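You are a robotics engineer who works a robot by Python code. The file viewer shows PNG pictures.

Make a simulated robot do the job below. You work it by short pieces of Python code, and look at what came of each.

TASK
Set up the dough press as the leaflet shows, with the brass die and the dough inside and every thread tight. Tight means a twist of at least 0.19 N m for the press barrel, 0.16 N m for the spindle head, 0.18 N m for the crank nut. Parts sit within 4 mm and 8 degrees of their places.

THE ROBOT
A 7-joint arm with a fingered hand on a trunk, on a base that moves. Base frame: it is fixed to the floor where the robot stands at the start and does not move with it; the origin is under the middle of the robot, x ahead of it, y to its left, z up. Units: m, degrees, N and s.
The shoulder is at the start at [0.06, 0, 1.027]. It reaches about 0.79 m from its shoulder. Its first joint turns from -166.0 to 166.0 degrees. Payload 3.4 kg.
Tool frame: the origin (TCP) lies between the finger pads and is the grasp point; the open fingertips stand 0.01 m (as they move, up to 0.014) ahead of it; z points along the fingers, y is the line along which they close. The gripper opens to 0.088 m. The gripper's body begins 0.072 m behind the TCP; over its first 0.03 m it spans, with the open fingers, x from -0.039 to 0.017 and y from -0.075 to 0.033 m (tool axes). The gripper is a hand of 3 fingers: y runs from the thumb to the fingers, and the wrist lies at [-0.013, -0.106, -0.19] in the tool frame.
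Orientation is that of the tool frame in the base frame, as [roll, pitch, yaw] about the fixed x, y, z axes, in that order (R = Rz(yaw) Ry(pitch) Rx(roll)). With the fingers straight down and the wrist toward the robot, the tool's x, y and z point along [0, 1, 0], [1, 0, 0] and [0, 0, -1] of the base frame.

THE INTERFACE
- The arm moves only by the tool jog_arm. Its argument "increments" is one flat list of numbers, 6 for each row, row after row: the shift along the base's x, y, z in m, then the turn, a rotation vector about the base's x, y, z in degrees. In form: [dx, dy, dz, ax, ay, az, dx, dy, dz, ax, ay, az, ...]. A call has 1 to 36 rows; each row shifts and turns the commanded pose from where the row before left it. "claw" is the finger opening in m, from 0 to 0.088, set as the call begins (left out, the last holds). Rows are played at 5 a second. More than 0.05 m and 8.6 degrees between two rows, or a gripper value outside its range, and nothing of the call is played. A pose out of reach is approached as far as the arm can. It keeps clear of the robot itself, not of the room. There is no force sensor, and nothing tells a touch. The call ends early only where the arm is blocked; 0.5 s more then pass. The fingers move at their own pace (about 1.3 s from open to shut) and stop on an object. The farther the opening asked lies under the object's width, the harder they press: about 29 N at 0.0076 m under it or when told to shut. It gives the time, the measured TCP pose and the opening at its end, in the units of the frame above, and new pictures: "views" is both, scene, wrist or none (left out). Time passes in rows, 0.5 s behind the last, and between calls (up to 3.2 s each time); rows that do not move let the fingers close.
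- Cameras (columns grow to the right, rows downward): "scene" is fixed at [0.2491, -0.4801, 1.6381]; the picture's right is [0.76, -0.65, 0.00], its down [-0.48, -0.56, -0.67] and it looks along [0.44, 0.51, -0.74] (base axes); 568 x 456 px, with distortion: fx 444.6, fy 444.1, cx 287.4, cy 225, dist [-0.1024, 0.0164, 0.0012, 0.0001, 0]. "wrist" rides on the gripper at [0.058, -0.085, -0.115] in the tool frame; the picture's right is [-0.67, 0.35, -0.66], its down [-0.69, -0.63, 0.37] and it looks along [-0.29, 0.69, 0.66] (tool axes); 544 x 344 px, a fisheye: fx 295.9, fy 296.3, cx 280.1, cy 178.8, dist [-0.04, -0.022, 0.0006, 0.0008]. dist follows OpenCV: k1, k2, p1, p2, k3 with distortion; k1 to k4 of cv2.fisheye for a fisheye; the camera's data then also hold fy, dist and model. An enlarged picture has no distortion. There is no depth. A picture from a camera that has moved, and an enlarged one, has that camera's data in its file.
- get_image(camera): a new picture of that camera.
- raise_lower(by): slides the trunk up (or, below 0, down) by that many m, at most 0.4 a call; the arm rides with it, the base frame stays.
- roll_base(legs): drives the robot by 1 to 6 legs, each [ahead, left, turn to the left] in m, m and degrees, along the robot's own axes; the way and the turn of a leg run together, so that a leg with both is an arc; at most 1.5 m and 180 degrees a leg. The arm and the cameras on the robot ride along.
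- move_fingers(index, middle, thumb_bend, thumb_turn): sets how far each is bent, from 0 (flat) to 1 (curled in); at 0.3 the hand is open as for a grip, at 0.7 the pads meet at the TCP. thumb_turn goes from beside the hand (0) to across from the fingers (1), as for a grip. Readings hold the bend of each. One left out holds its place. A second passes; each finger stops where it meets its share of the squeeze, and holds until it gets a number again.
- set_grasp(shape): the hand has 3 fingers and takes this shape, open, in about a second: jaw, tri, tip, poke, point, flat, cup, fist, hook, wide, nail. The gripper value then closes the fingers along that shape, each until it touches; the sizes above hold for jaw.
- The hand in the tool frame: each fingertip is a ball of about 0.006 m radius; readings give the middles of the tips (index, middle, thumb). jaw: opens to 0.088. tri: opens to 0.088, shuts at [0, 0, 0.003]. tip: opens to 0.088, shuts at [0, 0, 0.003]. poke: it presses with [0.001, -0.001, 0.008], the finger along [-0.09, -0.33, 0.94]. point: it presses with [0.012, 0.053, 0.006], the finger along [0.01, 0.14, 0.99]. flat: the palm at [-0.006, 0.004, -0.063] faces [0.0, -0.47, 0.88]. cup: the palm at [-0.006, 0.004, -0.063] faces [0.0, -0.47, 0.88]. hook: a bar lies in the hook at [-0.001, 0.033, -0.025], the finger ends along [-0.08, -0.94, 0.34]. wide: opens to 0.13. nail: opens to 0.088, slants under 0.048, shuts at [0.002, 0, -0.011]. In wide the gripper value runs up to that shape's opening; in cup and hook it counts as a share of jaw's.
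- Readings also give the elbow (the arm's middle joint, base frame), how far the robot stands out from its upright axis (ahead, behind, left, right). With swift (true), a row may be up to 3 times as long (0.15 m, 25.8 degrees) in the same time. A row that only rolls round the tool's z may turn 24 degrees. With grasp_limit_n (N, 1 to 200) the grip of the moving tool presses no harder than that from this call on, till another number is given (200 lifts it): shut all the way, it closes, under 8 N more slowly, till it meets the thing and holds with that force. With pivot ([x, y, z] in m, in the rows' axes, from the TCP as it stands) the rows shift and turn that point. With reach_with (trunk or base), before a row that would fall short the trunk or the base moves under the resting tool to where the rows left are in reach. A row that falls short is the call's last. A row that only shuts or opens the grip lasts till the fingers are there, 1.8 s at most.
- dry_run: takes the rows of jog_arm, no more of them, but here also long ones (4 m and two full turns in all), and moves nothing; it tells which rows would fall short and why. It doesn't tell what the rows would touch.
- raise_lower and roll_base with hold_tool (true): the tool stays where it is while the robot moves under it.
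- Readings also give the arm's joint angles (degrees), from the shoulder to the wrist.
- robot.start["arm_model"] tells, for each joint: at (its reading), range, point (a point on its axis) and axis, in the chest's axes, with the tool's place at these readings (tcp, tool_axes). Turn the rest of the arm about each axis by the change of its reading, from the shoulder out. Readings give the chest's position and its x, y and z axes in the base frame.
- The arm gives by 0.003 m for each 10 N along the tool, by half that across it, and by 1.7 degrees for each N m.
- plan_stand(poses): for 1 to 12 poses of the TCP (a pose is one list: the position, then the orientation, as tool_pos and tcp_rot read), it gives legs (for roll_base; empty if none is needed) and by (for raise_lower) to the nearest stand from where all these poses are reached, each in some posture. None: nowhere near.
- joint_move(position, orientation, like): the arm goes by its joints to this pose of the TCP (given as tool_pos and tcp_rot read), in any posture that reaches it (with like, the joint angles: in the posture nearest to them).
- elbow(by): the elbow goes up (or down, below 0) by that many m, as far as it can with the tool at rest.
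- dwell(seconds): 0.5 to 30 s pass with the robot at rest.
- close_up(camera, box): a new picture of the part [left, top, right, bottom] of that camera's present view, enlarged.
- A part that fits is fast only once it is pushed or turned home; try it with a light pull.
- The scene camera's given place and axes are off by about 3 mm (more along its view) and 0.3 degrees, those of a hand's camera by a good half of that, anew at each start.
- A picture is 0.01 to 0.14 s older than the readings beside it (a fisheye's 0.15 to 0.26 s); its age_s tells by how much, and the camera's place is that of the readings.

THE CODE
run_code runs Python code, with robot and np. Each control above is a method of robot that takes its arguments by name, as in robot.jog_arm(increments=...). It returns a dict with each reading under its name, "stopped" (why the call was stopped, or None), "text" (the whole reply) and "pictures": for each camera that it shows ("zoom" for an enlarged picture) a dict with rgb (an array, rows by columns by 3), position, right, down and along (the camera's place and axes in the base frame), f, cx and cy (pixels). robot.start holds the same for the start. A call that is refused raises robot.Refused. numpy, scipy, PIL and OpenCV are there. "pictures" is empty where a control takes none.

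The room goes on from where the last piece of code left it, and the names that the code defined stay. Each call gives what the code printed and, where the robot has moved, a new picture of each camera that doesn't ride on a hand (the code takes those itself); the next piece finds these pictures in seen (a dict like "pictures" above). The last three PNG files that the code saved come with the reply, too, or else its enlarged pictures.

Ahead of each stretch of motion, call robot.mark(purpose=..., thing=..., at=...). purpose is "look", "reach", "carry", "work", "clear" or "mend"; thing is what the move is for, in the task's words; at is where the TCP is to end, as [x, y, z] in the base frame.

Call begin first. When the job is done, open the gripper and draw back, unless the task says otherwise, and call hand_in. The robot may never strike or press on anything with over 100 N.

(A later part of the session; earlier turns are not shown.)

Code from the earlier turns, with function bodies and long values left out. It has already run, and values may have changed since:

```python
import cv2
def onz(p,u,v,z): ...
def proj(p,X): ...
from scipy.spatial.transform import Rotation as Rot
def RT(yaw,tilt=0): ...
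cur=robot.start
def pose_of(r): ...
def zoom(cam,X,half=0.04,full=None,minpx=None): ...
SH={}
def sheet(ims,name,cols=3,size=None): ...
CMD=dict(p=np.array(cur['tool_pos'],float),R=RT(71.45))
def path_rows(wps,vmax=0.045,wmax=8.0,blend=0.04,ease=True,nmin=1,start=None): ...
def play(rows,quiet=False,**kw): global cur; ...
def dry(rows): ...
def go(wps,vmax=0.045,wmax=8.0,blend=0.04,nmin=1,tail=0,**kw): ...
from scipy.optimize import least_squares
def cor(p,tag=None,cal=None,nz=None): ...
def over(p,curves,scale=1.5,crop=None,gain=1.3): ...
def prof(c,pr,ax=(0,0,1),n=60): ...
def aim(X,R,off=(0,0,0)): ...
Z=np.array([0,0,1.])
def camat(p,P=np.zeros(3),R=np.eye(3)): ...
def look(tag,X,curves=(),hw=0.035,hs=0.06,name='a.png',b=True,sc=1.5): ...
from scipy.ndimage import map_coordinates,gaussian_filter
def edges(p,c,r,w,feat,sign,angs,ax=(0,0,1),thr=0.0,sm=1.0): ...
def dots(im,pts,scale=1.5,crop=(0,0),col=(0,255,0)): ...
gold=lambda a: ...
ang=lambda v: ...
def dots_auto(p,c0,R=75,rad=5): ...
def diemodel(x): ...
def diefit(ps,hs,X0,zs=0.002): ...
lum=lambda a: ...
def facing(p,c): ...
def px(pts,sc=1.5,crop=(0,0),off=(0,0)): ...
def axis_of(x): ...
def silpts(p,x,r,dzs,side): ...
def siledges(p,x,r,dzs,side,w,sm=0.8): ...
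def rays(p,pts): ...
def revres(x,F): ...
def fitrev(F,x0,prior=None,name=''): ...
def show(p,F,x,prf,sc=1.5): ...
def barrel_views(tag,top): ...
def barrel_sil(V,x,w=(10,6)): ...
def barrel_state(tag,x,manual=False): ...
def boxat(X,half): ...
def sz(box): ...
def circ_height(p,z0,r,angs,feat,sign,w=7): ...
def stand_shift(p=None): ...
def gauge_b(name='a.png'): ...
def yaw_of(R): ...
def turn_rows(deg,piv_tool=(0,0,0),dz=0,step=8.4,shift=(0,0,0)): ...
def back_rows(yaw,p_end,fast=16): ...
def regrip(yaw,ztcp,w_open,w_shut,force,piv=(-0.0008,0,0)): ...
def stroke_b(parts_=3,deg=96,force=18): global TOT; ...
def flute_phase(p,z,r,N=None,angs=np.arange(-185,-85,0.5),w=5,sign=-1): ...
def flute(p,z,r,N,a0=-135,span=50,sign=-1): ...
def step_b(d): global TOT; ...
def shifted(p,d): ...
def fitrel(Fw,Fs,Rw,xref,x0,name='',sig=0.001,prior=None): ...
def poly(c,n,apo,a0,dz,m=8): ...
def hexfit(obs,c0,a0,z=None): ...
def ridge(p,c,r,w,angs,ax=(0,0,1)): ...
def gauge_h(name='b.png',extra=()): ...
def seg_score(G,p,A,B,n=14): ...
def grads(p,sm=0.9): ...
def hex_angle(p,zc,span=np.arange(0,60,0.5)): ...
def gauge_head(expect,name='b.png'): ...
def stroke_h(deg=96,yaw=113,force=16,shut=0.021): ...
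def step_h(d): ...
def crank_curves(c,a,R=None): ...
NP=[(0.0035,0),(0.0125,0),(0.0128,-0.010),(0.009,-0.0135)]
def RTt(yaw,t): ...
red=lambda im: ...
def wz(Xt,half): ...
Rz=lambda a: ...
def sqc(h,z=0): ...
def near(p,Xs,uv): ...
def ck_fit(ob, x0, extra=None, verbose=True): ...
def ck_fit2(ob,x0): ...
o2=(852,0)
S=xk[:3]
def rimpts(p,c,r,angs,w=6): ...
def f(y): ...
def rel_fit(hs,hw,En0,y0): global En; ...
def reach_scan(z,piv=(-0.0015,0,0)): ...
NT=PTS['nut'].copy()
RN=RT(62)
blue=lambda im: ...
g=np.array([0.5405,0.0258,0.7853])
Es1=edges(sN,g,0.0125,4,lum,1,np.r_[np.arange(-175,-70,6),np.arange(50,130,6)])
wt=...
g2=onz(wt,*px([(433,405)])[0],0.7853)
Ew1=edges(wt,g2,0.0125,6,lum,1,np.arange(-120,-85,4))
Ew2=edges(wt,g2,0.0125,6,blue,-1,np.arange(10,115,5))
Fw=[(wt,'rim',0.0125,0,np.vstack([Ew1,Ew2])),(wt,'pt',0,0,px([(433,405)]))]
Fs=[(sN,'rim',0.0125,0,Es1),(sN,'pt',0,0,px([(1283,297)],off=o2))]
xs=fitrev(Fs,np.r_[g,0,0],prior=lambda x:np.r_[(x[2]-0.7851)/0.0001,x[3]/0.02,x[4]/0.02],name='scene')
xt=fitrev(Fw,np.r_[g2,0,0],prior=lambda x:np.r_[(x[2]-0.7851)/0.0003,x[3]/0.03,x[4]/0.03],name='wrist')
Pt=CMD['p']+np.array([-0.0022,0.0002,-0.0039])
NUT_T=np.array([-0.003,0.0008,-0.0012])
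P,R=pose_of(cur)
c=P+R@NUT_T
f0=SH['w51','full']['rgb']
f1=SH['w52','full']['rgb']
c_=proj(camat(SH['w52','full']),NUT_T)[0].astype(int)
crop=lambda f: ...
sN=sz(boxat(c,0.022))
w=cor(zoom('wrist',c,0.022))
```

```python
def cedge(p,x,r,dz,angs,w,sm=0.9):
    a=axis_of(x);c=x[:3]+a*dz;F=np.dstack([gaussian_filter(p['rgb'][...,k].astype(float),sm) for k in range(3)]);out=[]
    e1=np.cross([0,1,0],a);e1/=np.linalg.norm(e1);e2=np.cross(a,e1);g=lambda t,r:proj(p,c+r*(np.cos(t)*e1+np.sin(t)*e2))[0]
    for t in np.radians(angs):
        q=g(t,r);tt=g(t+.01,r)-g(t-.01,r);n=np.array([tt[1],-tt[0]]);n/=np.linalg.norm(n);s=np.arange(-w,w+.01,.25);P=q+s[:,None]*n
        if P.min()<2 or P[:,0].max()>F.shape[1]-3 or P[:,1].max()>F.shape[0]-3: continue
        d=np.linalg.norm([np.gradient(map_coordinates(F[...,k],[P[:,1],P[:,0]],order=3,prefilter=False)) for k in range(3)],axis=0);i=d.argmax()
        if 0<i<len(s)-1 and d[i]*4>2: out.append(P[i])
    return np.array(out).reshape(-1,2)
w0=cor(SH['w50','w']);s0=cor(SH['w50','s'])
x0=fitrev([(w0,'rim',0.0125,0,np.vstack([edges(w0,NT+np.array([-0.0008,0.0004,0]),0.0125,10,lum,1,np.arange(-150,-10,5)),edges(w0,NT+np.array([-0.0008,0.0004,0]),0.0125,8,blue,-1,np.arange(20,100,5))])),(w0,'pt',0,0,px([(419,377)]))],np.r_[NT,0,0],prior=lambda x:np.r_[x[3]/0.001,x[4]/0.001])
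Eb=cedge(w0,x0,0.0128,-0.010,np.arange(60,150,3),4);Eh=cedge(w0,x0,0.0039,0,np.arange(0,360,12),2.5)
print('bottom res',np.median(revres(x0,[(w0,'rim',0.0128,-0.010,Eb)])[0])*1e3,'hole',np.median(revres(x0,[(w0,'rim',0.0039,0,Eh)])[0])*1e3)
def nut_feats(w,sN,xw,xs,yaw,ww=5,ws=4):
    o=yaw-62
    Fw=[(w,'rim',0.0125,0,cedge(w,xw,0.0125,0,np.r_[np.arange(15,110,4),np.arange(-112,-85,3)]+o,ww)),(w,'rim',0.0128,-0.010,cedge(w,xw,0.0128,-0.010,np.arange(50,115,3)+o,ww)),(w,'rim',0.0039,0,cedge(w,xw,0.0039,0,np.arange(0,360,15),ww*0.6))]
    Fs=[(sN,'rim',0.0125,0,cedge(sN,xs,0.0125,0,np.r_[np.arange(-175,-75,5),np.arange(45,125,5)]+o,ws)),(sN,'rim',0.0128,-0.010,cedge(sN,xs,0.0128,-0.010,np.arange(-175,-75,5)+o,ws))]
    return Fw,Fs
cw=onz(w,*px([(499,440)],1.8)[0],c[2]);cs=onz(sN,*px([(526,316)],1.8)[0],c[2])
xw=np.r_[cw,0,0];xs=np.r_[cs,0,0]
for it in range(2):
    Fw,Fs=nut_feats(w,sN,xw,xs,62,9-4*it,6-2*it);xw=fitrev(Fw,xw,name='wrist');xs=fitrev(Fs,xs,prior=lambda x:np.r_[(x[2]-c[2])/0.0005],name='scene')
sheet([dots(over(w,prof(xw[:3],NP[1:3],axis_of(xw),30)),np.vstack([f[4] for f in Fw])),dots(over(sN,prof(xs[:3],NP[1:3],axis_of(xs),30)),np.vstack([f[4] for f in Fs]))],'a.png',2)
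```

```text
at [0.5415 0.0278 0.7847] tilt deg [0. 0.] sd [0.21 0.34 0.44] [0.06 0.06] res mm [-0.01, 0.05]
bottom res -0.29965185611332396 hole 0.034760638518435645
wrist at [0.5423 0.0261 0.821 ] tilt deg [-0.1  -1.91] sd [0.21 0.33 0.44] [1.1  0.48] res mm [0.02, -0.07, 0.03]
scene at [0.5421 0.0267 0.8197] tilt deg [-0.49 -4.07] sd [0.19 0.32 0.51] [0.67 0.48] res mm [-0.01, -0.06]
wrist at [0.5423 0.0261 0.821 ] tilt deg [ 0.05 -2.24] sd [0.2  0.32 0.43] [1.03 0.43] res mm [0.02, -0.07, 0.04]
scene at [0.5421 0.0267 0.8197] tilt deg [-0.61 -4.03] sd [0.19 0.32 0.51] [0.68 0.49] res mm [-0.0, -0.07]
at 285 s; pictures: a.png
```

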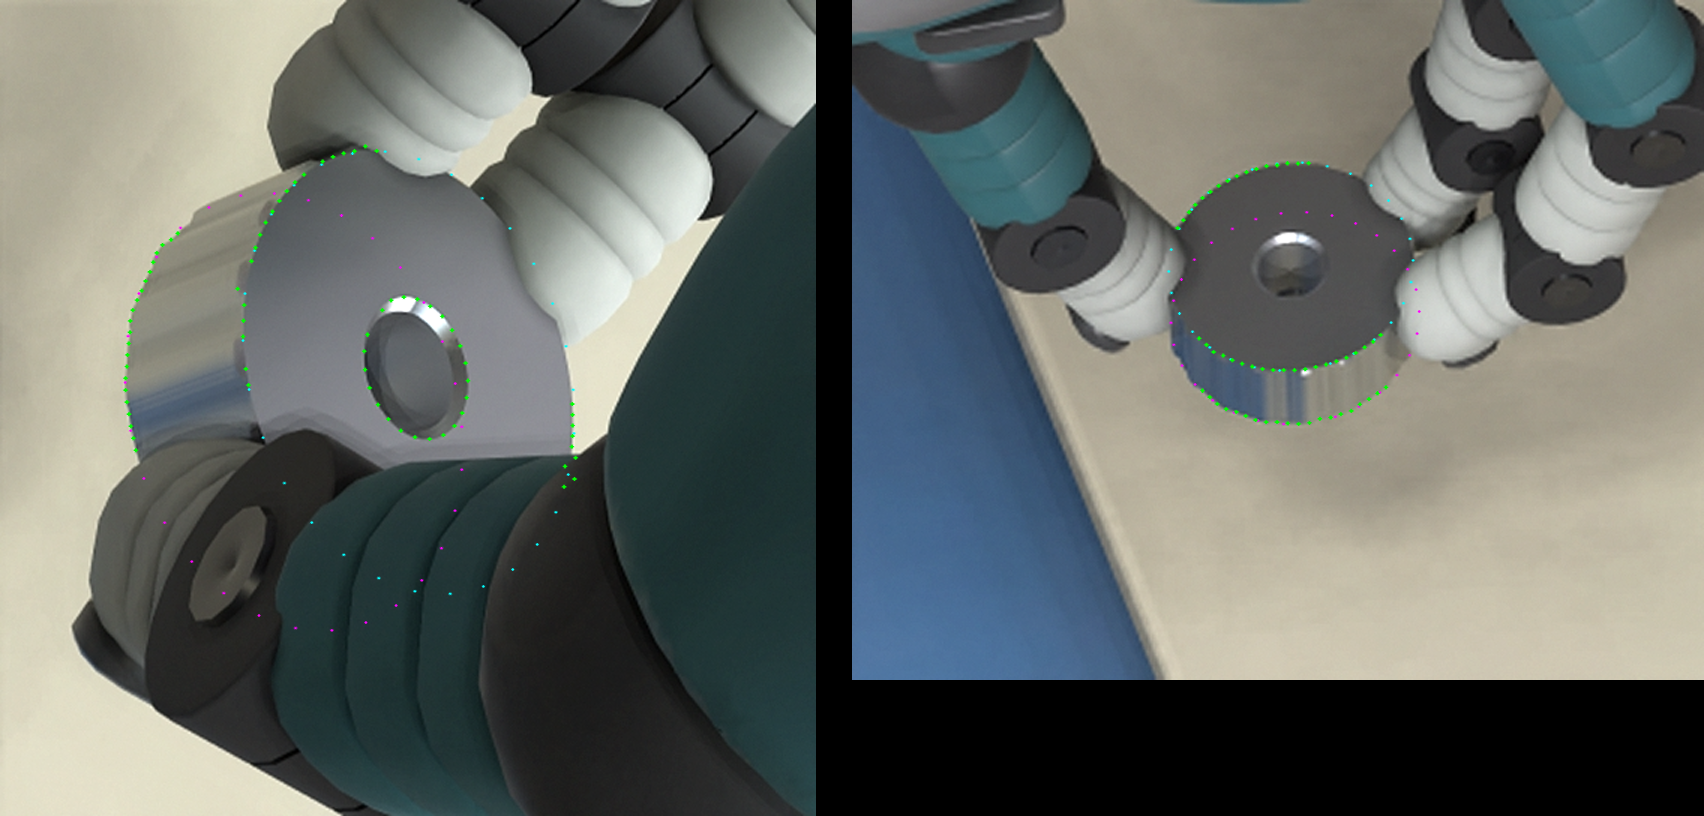

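```python
P,R=pose_of(cur)
AT=R.T@axis_of([0,0,0,np.radians(-0.3),np.radians(-2.7)])   # nut axis in the tool frame
def level(yaw,at):
    R0=RT(yaw);a=R0@at;v=np.cross(a,Z);return Rot.from_rotvec(v/np.linalg.norm(v)*np.arcsin(np.linalg.norm(v))).as_matrix()@R0
NUT_T=np.array([-0.0032,0.0008,-0.0012])
AXY=np.array([0.9684,0.1754]);TIPZ=1.0423
BIAS=np.array([-0.0003,0.0,-0.004])
RP=level(100,AT);tg=aim(np.r_[AXY,TIPZ+0.014+0.0138],RP,NUT_T)
wps=[(np.array([0.60,0.05,0.92]),RT(66)),(np.array([0.86,0.145,1.078]),level(90,AT)),(tg[0]+0.004*Z,RP),tg]
rows=path_rows(wps,vmax=0.04);r=dry(rows);print(tg[0],AT)
if 'every row' in r['text']:
    robot.mark(purpose='carry',thing='crank nut',at=[float(v) for v in tg[0]+BIAS])
    play(rows+[[0]*6])
    P,R=pose_of(cur);c=P+R@NUT_T
    sN=sz(boxat(np.r_[AXY,1.05],0.03));w=cor(zoom('wrist',np.r_[AXY,1.048],0.032))
    sheet([over(sN,[],1.8,gain=1.5)],'a.png');sheet([over(w,[],1.8,gain=1.5)],'b.png')
```

```text
16 every row is in reach
[0.96738567 0.17836039 1.07274773] [-0.04413759  0.01542947 -0.9989063 ]
{'time': 289.0, 'tool_pos': [0.966, 0.1799, 1.068], 'tcp_rot': [179.0, 2.5, 100.4], 'width': 0.0184, 'bend': [0.63, 0.6, 0.62, 1.0], 'fingertips': [[0.0049, 0.0138, 0.0035], [-0.01, 0.0167, 0.003], [-0.0003, -0.0138, 0.0018]], 'joint angles': [5.8, 44.5, 4.6, 55.5, 19.6, 47.7, -42.3], 'stopped': None}
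   meas-cmd mm [-1.4  1.5 -4.7] deg [ 0.05 -0.11  0.42] w 0.0184 t 289.0
at 289 s; pictures: scene, a.png, b.png
```

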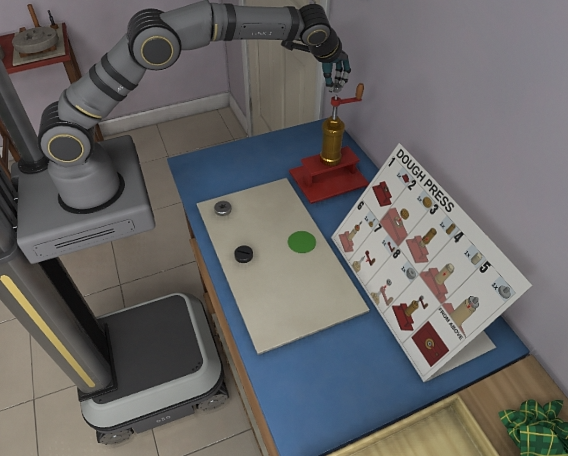

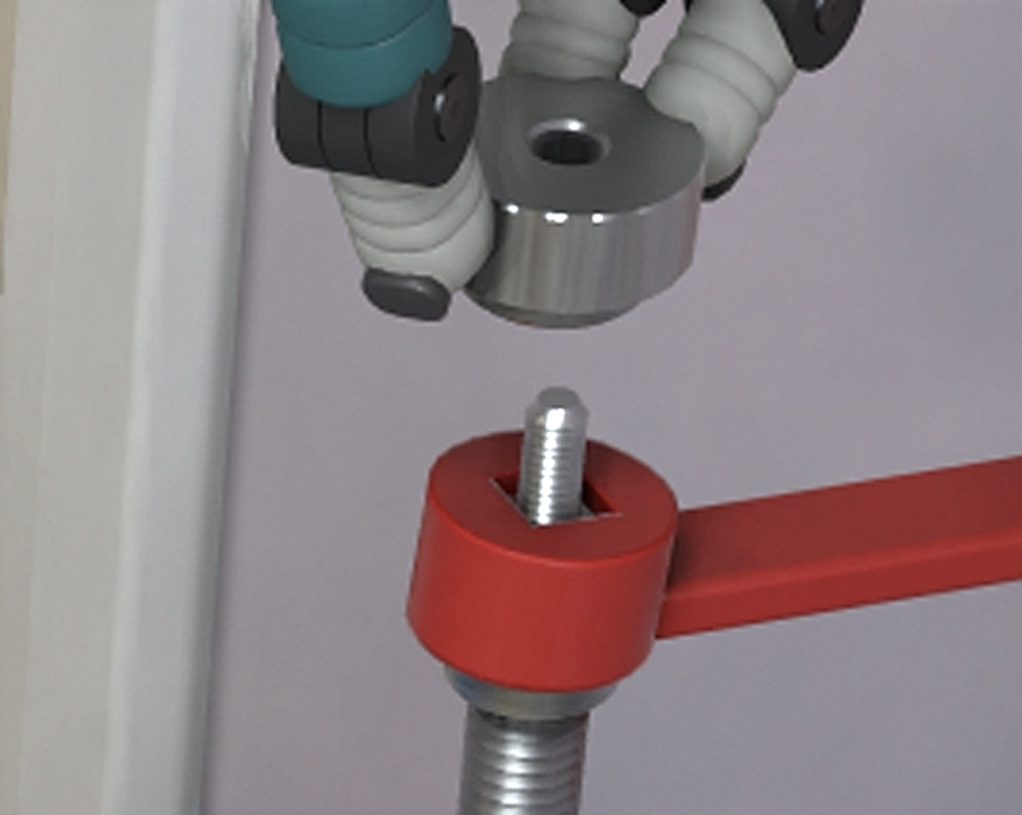

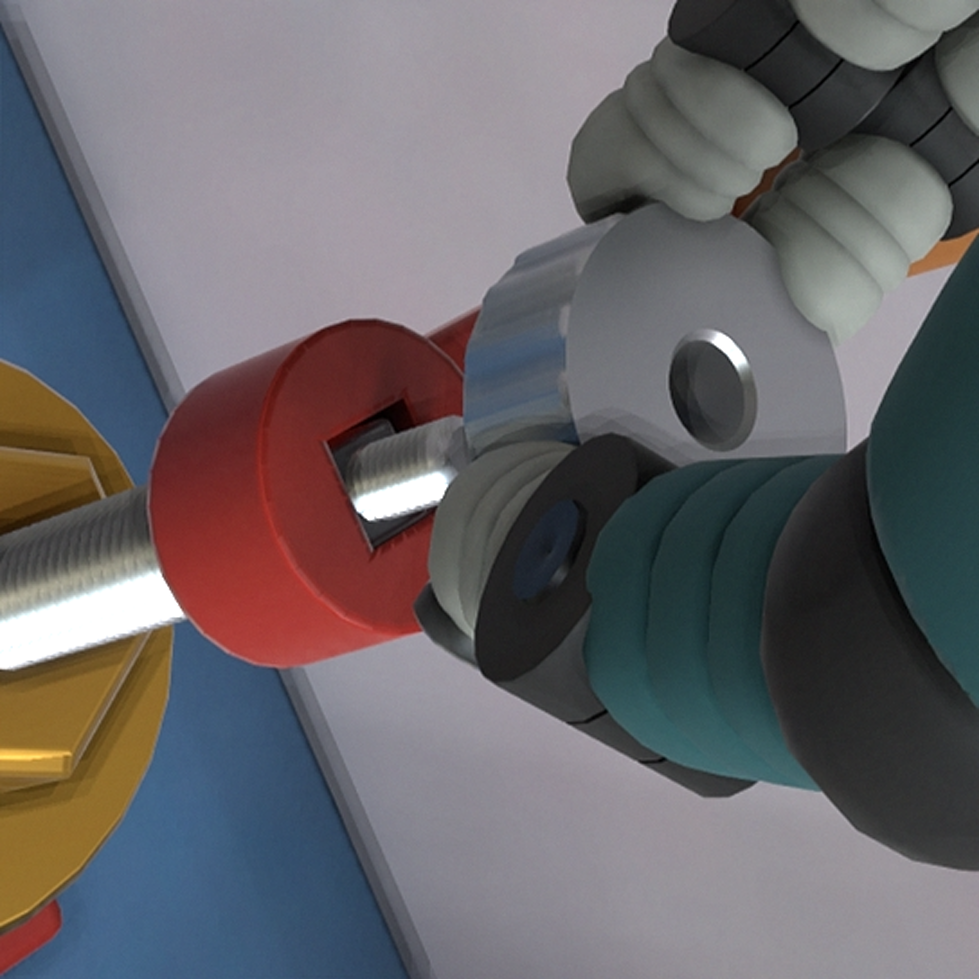

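```python
cw=onz(w,*px([(713,390)],1.8)[0],c[2]);cs=onz(sN,*px([(568,143)],1.8)[0],c[2]);print(cw,cs,c)
xw=np.r_[cw,0,0];xs=np.r_[cs,0,0];o=38
def nf(xw,xs,ww,ws):
    Fw=[(w,'rim',0.0125,0,cedge(w,xw,0.0125,0,np.r_[np.arange(15,105,4),np.arange(-105,-85,3)]+o,ww)),(w,'rim',0.0127,-0.0096,cedge(w,xw,0.0127,-0.0096,np.arange(45,110,3)+o,ww)),(w,'rim',0.0039,0,cedge(w,xw,0.0039,0,np.arange(0,360,15),ww*0.6))]
    Fs=[(sN,'rim',0.0125,0,cedge(sN,xs,0.0125,0,np.r_[np.arange(-165,-35,5),np.arange(10,70,5)],ws)),(sN,'rim',0.0127,-0.0096,cedge(sN,xs,0.0127,-0.0096,np.arange(-175,-65,5),ws)),(sN,'pt',0,0,px([(568,143)],1.8))]
    return Fw,Fs
for it in range(2):
    Fw,Fs=nf(xw,xs,7-3*it,6-2*it);xw=fitrev(Fw,xw,name='wrist');xs=fitrev(Fs,xs,prior=lambda x:np.r_[(x[2]-c[2])/0.0005],name='scene')
xref=np.r_[AXY,TIPZ,0,0]
Rw=[(w,'sil',0.003,0,np.vstack([siledges(w,xref,0.003,np.linspace(-0.009,-0.003,8),s_,8) for s_ in (1,-1)])),(w,'sil',0.006,0,np.vstack([siledges(w,xref,0.006,np.linspace(-0.06,-0.042,10),s_,8) for s_ in (1,-1)]))]
Rs=[(sN,'sil',0.003,0,np.vstack([siledges(sN,xref,0.003,np.linspace(-0.01,-0.003,8),s_,4) for s_ in (1,-1)])),(sN,'pt',0,0,px([(557,399)],1.8))]
print('scene stud res',[np.round(e*1e3,2) for e in revres(xref,Rs)])
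sheet([dots(over(w,prof(xw[:3],NP[1:3],axis_of(xw),30)),np.vstack([f[4] for f in Fw+Rw])),dots(over(sN,prof(xs[:3],NP[1:],axis_of(xs),30)),np.vstack([f[4] for f in Fs+Rs]))],'a.png',2)
```

```text
[0.96720446 0.17517925 1.06935221] [0.9666528  0.17549568 1.06935221] [0.96733369 0.17694825 1.06935221]
wrist at [0.9661 0.1757 1.0706] tilt deg [ 1.46 -0.06] sd [0.4  0.17 0.45] [1.05 0.65] res mm [-0.08, -0.01, 0.0]
scene at [0.9662 0.1751 1.0695] tilt deg [0.33 0.17] sd [0.7  0.62 0.54] [0.48 0.5 ] res mm [-0.02, 0.07, 0.01]
wrist at [0.9662 0.1757 1.0705] tilt deg [ 1.09 -0.31] sd [0.38 0.17 0.44] [1.04 0.62] res mm [-0.06, -0.01, 0.02]
scene at [0.9662 0.1751 1.0696] tilt deg [0.45 0.19] sd [0.71 0.63 0.55] [0.48 0.5 ] res mm [-0.01, 0.06, 0.03]
scene stud res [array([ 0.04,  0.04,  0.  , -0.04,  0.  ,  0.04,  0.59, -0.08, -0.08,
       -0.17, -0.17, -0.08, -0.04, -0.13, -0.21, -0.17]), array([ 0.07, -0.08, -0.  ])]
at 289 s; pictures: a.png
```

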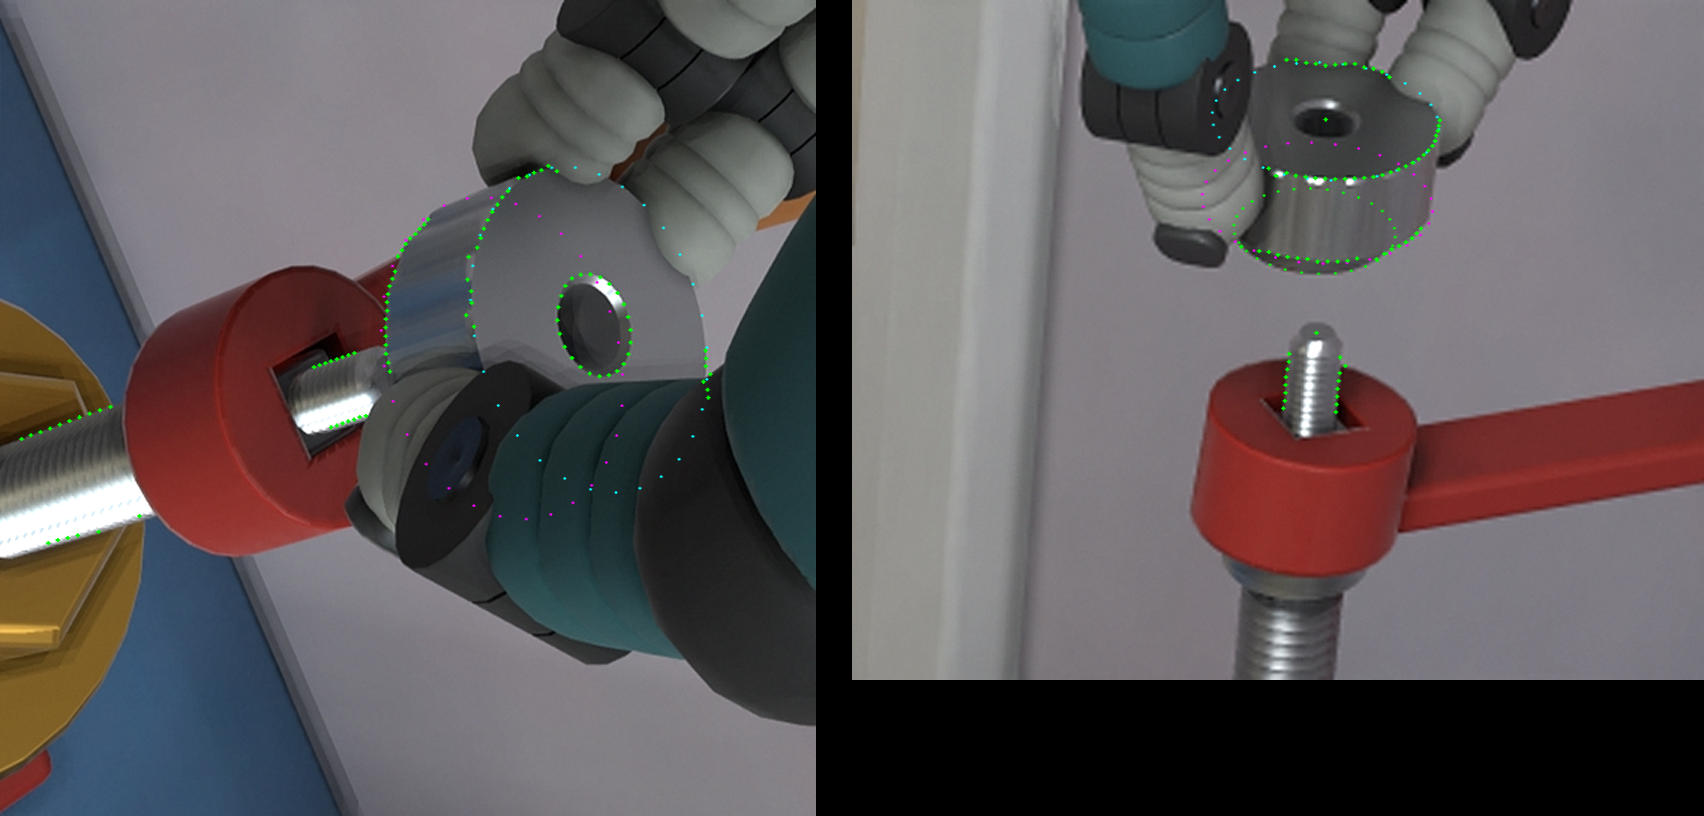

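```python
yn=fitrel(Fw,Fs,Rw,xref,xs,'nut')
print('offset mm',((yn[:3]-np.r_[AXY,TIPZ])*1e3).round(2))
# crank hole corners as a second check of the wrist camera's place
hs=px([(489,479),(534,527),(621,514)],1.8);hw=px([(325,441),(371,553),(407,399)],1.8)
def f(v):
    Rh=Rot.from_rotvec(v[3:6]).as_matrix()@Rz(-16.2);Xs=v[:3]+sqc(0.00449)@Rh.T;q=shifted(w,yn[5:8]+v[6:9]);o=[]
    for p,uvs in ((sN,hs),(q,hw)):
        k=np.linalg.norm(v[:3]-p['position'])/p['f']/0.00012
        for uv in uvs:o+=list(near(p,Xs,uv)*k)
    return np.r_[o,v[6:9]/0.0003]
s=least_squares(f,np.r_[AXY,1.0315,0,0.07,0,0,0,0],x_scale=[1e-3]*3+[.02]*3+[1e-3]*3);print(((s.x[:3]-S)*1e3).round(2),np.degrees(s.x[3:6]).round(1),(s.x[6:]*1e3).round(2),s.fun.std())
P,R=pose_of(cur)
print('nut in cmd frame',(CMD['R'].T@(yn[:3]-CMD['p']-BIAS)*1e3).round(2))
```

```text
nut at [0.9662 0.1752 1.0695] tilt [ 0.64 -0.1 ] cam shift [-0.7 -0.3 -0.3] sd [0.1  0.07 0.07] [0.35 0.31] res [-0.07, 0.05, 0.04, -0.03, 0.07, 0.06, -0.18, -0.19]
offset mm [-2.2  -0.23 27.22]
[ 0.78 -0.22  1.58] [ 1.1  3.6 -2.2] [-0.03  0.01  0.01] 0.8613114201049425
nut in cmd frame [-3.02 -1.41 -0.66]
at 289 s; pictures: none, as the robot has not moved
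```

```python
robot.mark(purpose='carry',thing='crank nut',at=[0.968,0.180,1.056])
play([[0.0012,0.0001,-0.002,0,0,0],[0.001,0.0001,-0.004,0,0,0],[0,0,-0.004,0,0,0],[0,0,-0.0015,0,0,0],[0]*6])
BOXN=boxat(np.r_[AXY,1.043],0.03)
CRK=s.x.copy()
def nut_look(zguess,yaw,name='a.png'):
    global w,sN,Fw,Fs,Rw
    P,R=pose_of(cur);c=np.r_[AXY,zguess]
    sN=sz(BOXN);w=cor(zoom('wrist',np.r_[AXY,zguess-0.016],0.032));o=yaw-62
    vis=lambda A,cams:np.array([a for a in A if all(abs((a-b+180)%360-180)>wd for b,wd in cams)])
    th=yaw+90;fi=yaw-90
    xs=np.r_[c,0,0];xw=np.r_[c,0,0]
    for it in range(3):
        ww,ws=(16,8,4)[it],(12,6,3.5)[it]
        Fw=[(w,'rim',0.0125,0,cedge(w,xw,0.0125,0,np.r_[np.arange(15,105,4),np.arange(-105,-85,3)]+o,ww)),(w,'rim',0.0127,-0.0096,cedge(w,xw,0.0127,-0.0096,np.arange(45,110,3)+o,ww)),(w,'rim',0.0039,0,cedge(w,xw,0.0039,0,np.arange(0,360,15),ww*0.6))]
        Fs=[(sN,'rim',0.0125,0,cedge(sN,xs,0.0125,0,vis(np.arange(0,360,5),[(th,35),(fi,35)]),ws)),(sN,'rim',0.0127,-0.0096,cedge(sN,xs,0.0127,-0.0096,vis(np.arange(-215,-60,5),[(th,30),(fi,50)]),ws))]
        with contextlib.redirect_stdout(io.StringIO()):
            xw=fitrev(Fw,xw,prior=lambda x:np.r_[x[3:]/0.03]);xs=fitrev(Fs,xs,prior=lambda x:np.r_[(x[:2]-AXY)/0.001,x[3:]/0.03])
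    Rw=[(w,'sil',0.006,0,np.vstack([siledges(w,xref,0.006,np.linspace(-0.06,-0.042,10),s_,8) for s_ in (1,-1)]))]
    y=fitrel(Fw,Fs,Rw,xref,xs,'nut');print('   offset from tip mm',((y[:3]-np.r_[AXY,TIPZ])*1e3).round(2))
    cv=prof(y[:3],NP[1:],axis_of(y),30)
    sheet([dots(over(shifted(w,y[5:8]),cv),np.vstack([f[4] for f in Fw+Rw])),dots(over(sN,cv),np.vstack([f[4] for f in Fs]))],name,2);return y
import io,contextlib
yn=nut_look(yn[2]-0.0115,100)
```

```text
{'time': 290.1, 'tool_pos': [0.9679, 0.1794, 1.0575], 'tcp_rot': [178.9, 2.5, 100.4], 'width': 0.0184, 'bend': [0.63, 0.6, 0.62, 1.0], 'fingertips': [[0.0049, 0.0138, 0.0035], [-0.01, 0.0167, 0.003], [-0.0003, -0.0138, 0.0018]], 'joint angles': [5.9, 45.5, 4.8, 55.8, 19.8, 46.3, -42.8], 'stopped': None}
   meas-cmd mm [-1.7  0.8 -3.7] deg [ 0.07 -0.21  0.43] w 0.0184 t 290.1
nut at [0.9694 0.1749 1.0586] tilt [ 0.31 -0.53] cam shift [ 0.4  0.1 -1.2] sd [0.13 0.1  0.1 ] [0.53 0.29] res [-0.01, 0.08, 0.05, -0.02, 0.09, -0.35]
   offset from tip mm [ 0.95 -0.48 16.31]
at 290 s; pictures: scene, a.png
```

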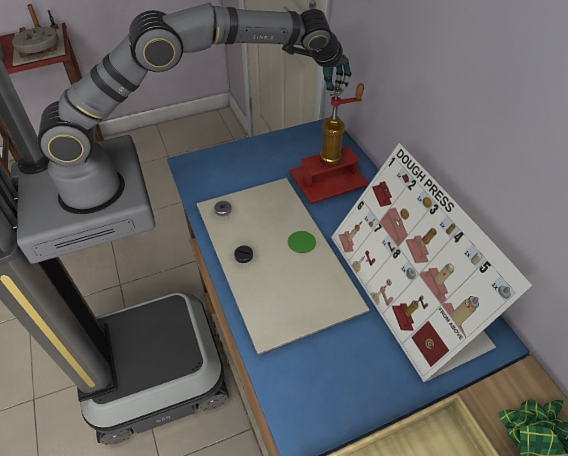

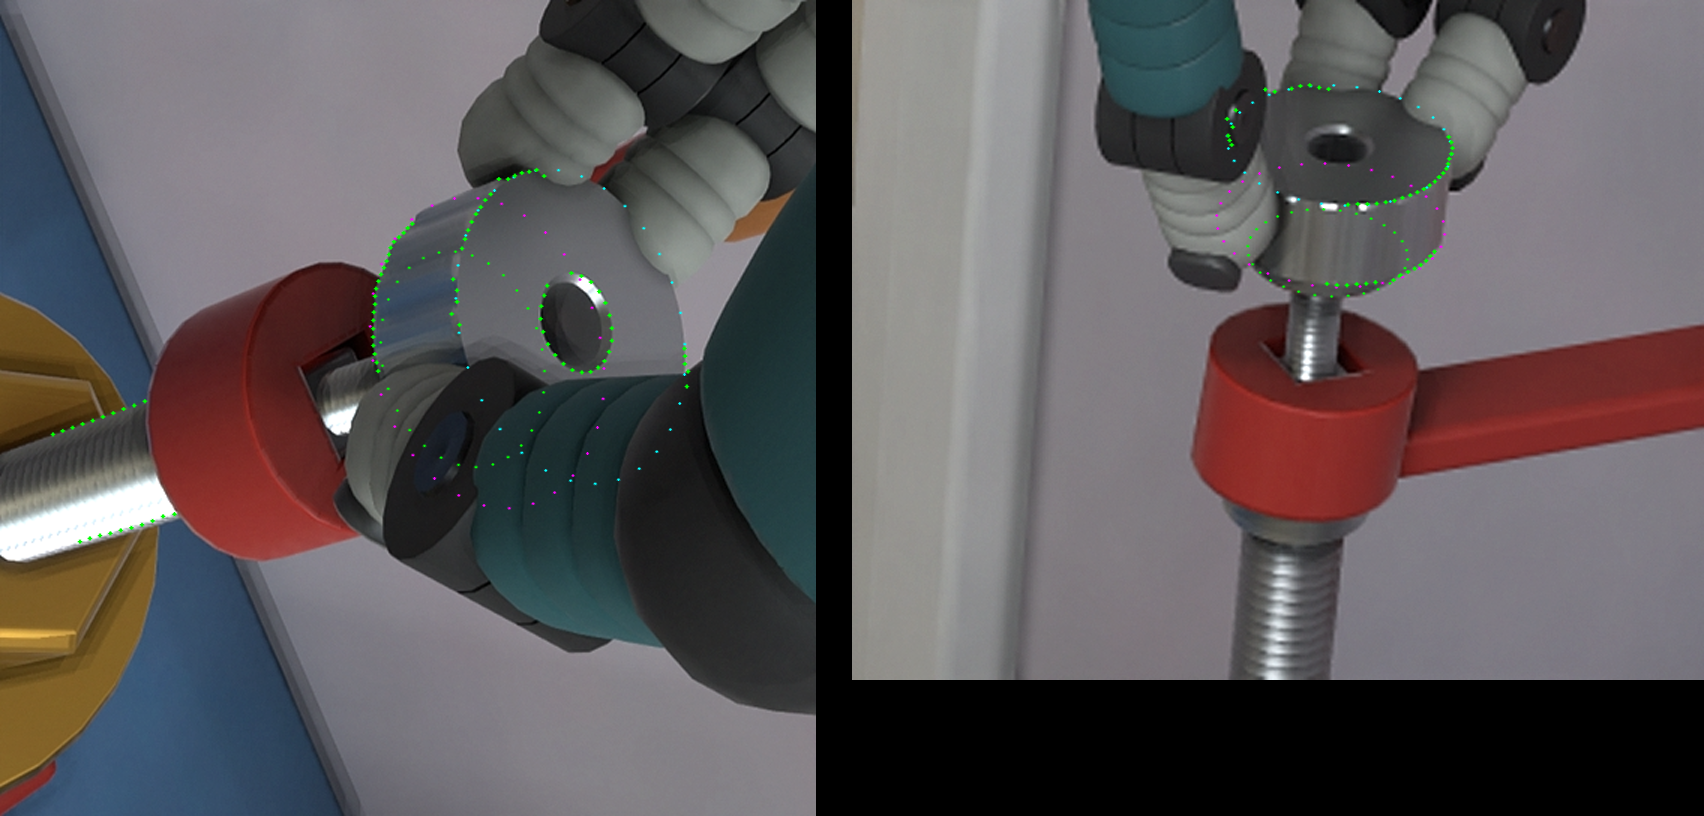

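```python
robot.mark(purpose='carry',thing='crank nut',at=[0.967,0.180,1.051])
play([[-0.0007,0.0004,-0.001,0,0,0],[0,0,-0.002,0,0,0],[0,0,-0.002,0,0,0],[0,0,-0.0015,0,0,0]])
yn=nut_look(yn[2]-0.006,100)
```

```text
{'time': 291.4, 'tool_pos': [0.9662, 0.178, 1.0501], 'tcp_rot': [178.9, 2.5, 100.4], 'width': 0.0191, 'bend': [0.63, 0.62, 0.62, 1.0], 'fingertips': [[0.0049, 0.0138, 0.0035], [-0.0099, 0.0166, 0.0016], [0.0019, -0.0159, 0.0025]], 'joint angles': [6.1, 45.7, 5.1, 56.9, 20.0, 45.1, -43.4], 'stopped': None}
   meas-cmd mm [-2.7 -1.  -4.6] deg [ 0.07 -0.21  0.43] w 0.0191 t 291.4
nut at [0.9682 0.1752 1.0517] tilt [-1.57  1.46] cam shift [ 0.8  0.1 -1.2] sd [0.15 0.12 0.12] [0.58 0.31] res [0.0, 0.04, 0.0, -0.03, 0.12, -0.45]
   offset from tip mm [-0.17 -0.19  9.43]
at 291 s; pictures: scene, a.png
```

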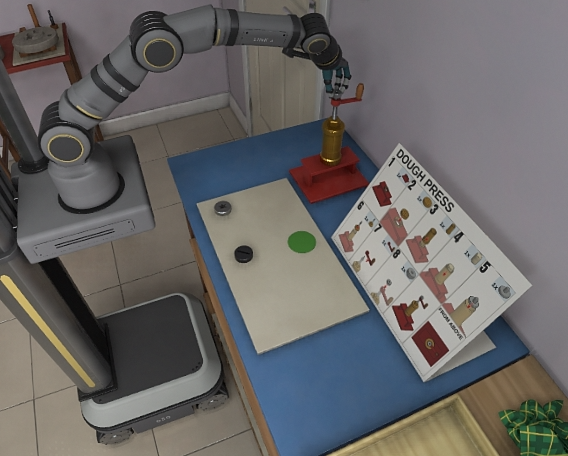

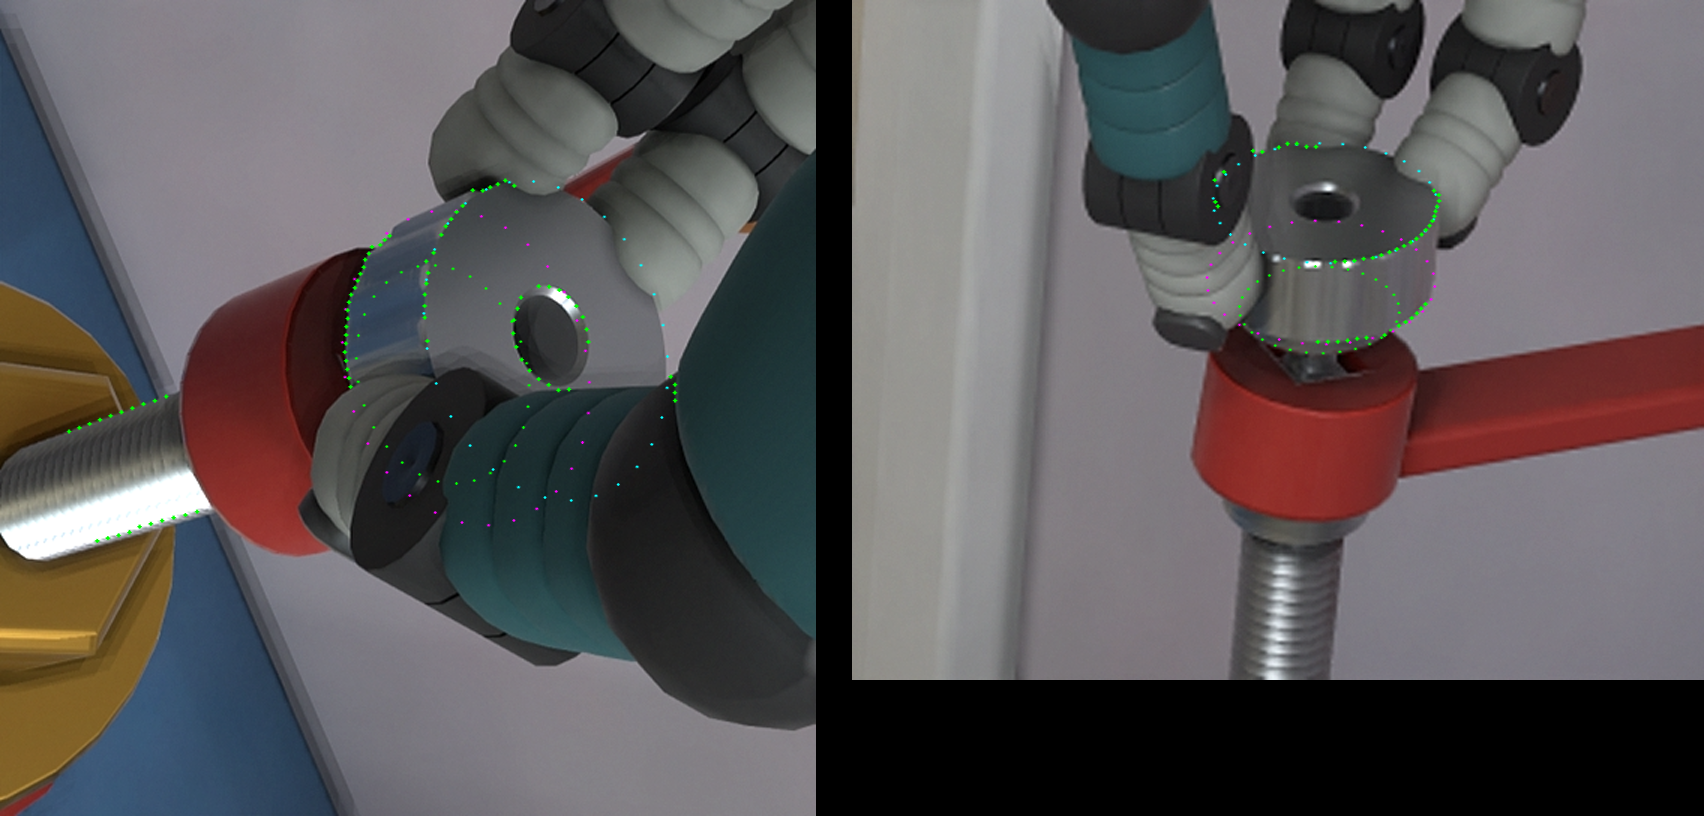

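```python
robot.mark(purpose='work',thing='crank nut',at=[0.967,0.179,1.048])
play([[0.0003,-0.0002,-0.0015,0,0,0],[0,0,-0.0015,0,0,0]])
yn=nut_look(yn[2]-0.002,100)
```

```text
{'time': 292.2, 'tool_pos': [0.9685, 0.1794, 1.0467], 'tcp_rot': [179.1, 2.5, 100.3], 'width': 0.0191, 'bend': [0.64, 0.62, 0.62, 1.0], 'fingertips': [[0.0049, 0.0138, 0.0035], [-0.0099, 0.0166, 0.0016], [0.0019, -0.0159, 0.0025]], 'joint angles': [6.1, 45.8, 5.1, 57.2, 20.0, 44.7, -43.6], 'stopped': None}
   meas-cmd mm [-0.7  0.6 -5. ] deg [ 0.03 -0.01  0.32] w 0.0191 t 292.2
nut at [0.9688 0.1754 1.0484] tilt [-2.72  1.6 ] cam shift [ 1.4 -1.1 -3.2] sd [0.1  0.07 0.09] [0.67 0.35] res [0.08, -0.03, 0.05, 0.04, 0.03, -0.08]
   offset from tip mm [0.41 0.01 6.14]
at 292 s; pictures: scene, a.png
```

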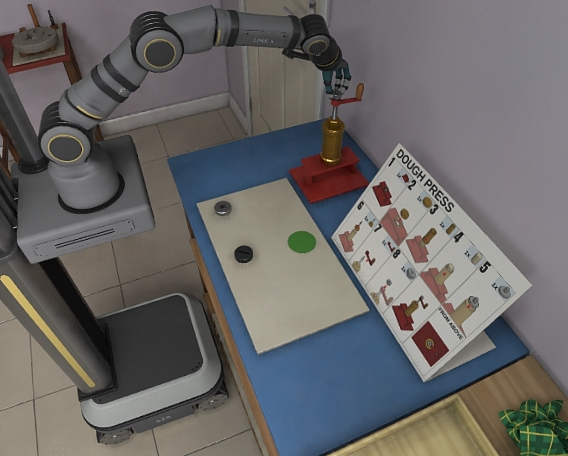

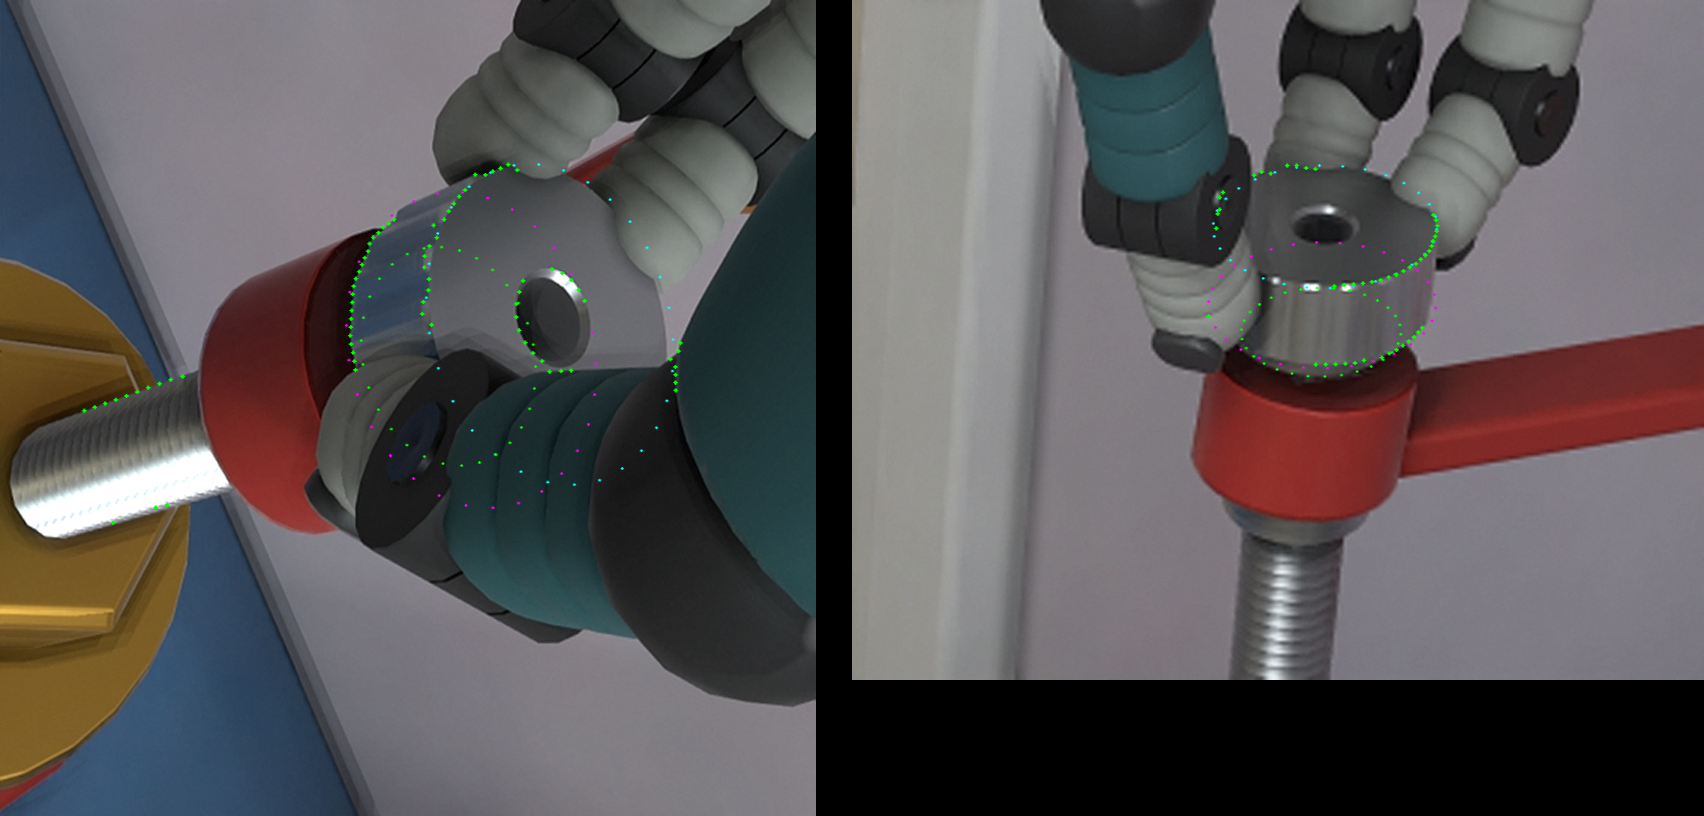

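```python
def nut_scene(p,zguess,yaw=None):
    xs=np.r_[AXY,zguess,0,0];cams=[] if yaw is None else [(yaw+90,48),(yaw-90,35)]
    vis=lambda A:np.array([a for a in A if all(abs((a-b+180)%360-180)>wd for b,wd in cams)])
    for ws in (10,6,3.5):
        Fs=[(p,'rim',0.0125,0,cedge(p,xs,0.0125,0,vis(np.arange(0,360,5)),ws)),(p,'rim',0.0127,-0.0096,cedge(p,xs,0.0127,-0.0096,vis(np.arange(-215,-60,5)),ws)),(p,'rim',0.0039,0,cedge(p,xs,0.0039,0,np.arange(0,360,15),ws*0.5))]
        with contextlib.redirect_stdout(io.StringIO()):
            xs=fitrev(Fs,xs,prior=lambda x:np.r_[(x[:2]-AXY)@[0.738,0.674]/0.00003,x[3:]/0.05])
    print('   nut top z %.4f  side %.2f mm  tilt'%(xs[2],(xs[:2]-AXY)@[0.674,-0.738]*1e3),np.degrees(xs[3:]).round(1))
    return xs,dots(over(p,prof(xs[:3],NP[1:],axis_of(xs),30)),np.vstack([f[4] for f in Fs]))
xa,ia=nut_scene(sN,1.0488,100)
play([[0,0,-0.0015,0,0,0],[0,0,-0.0015,0,0,0]])
sN=sz(BOXN);xb,ib=nut_scene(sN,1.047,100)
w=cor(zoom('wrist',np.r_[AXY,1.035],0.032))
sheet([ia,ib,over(w,[])],'a.png',2)
```

```text
nut top z 1.0488  side 0.19 mm  tilt [-0.  -0.1]
{'time': 292.8, 'tool_pos': [0.9674, 0.18, 1.0464], 'tcp_rot': [178.9, 2.6, 100.4], 'width': 0.0192, 'bend': [0.64, 0.62, 0.62, 1.0], 'fingertips': [[0.0051, 0.0123, 0.0026], [-0.0099, 0.0166, 0.0016], [0.0, -0.0157, 0.0018]], 'joint angles': [6.1, 45.9, 5.2, 57.3, 20.0, 44.5, -43.6], 'stopped': None}
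   meas-cmd mm [-1.8  1.2 -2.3] deg [-0.03 -0.22  0.43] w 0.0192 t 292.8
   nut top z 1.0488  side 0.20 mm  tilt [ 0.2 -0.5]
at 293 s; pictures: scene, a.png
```

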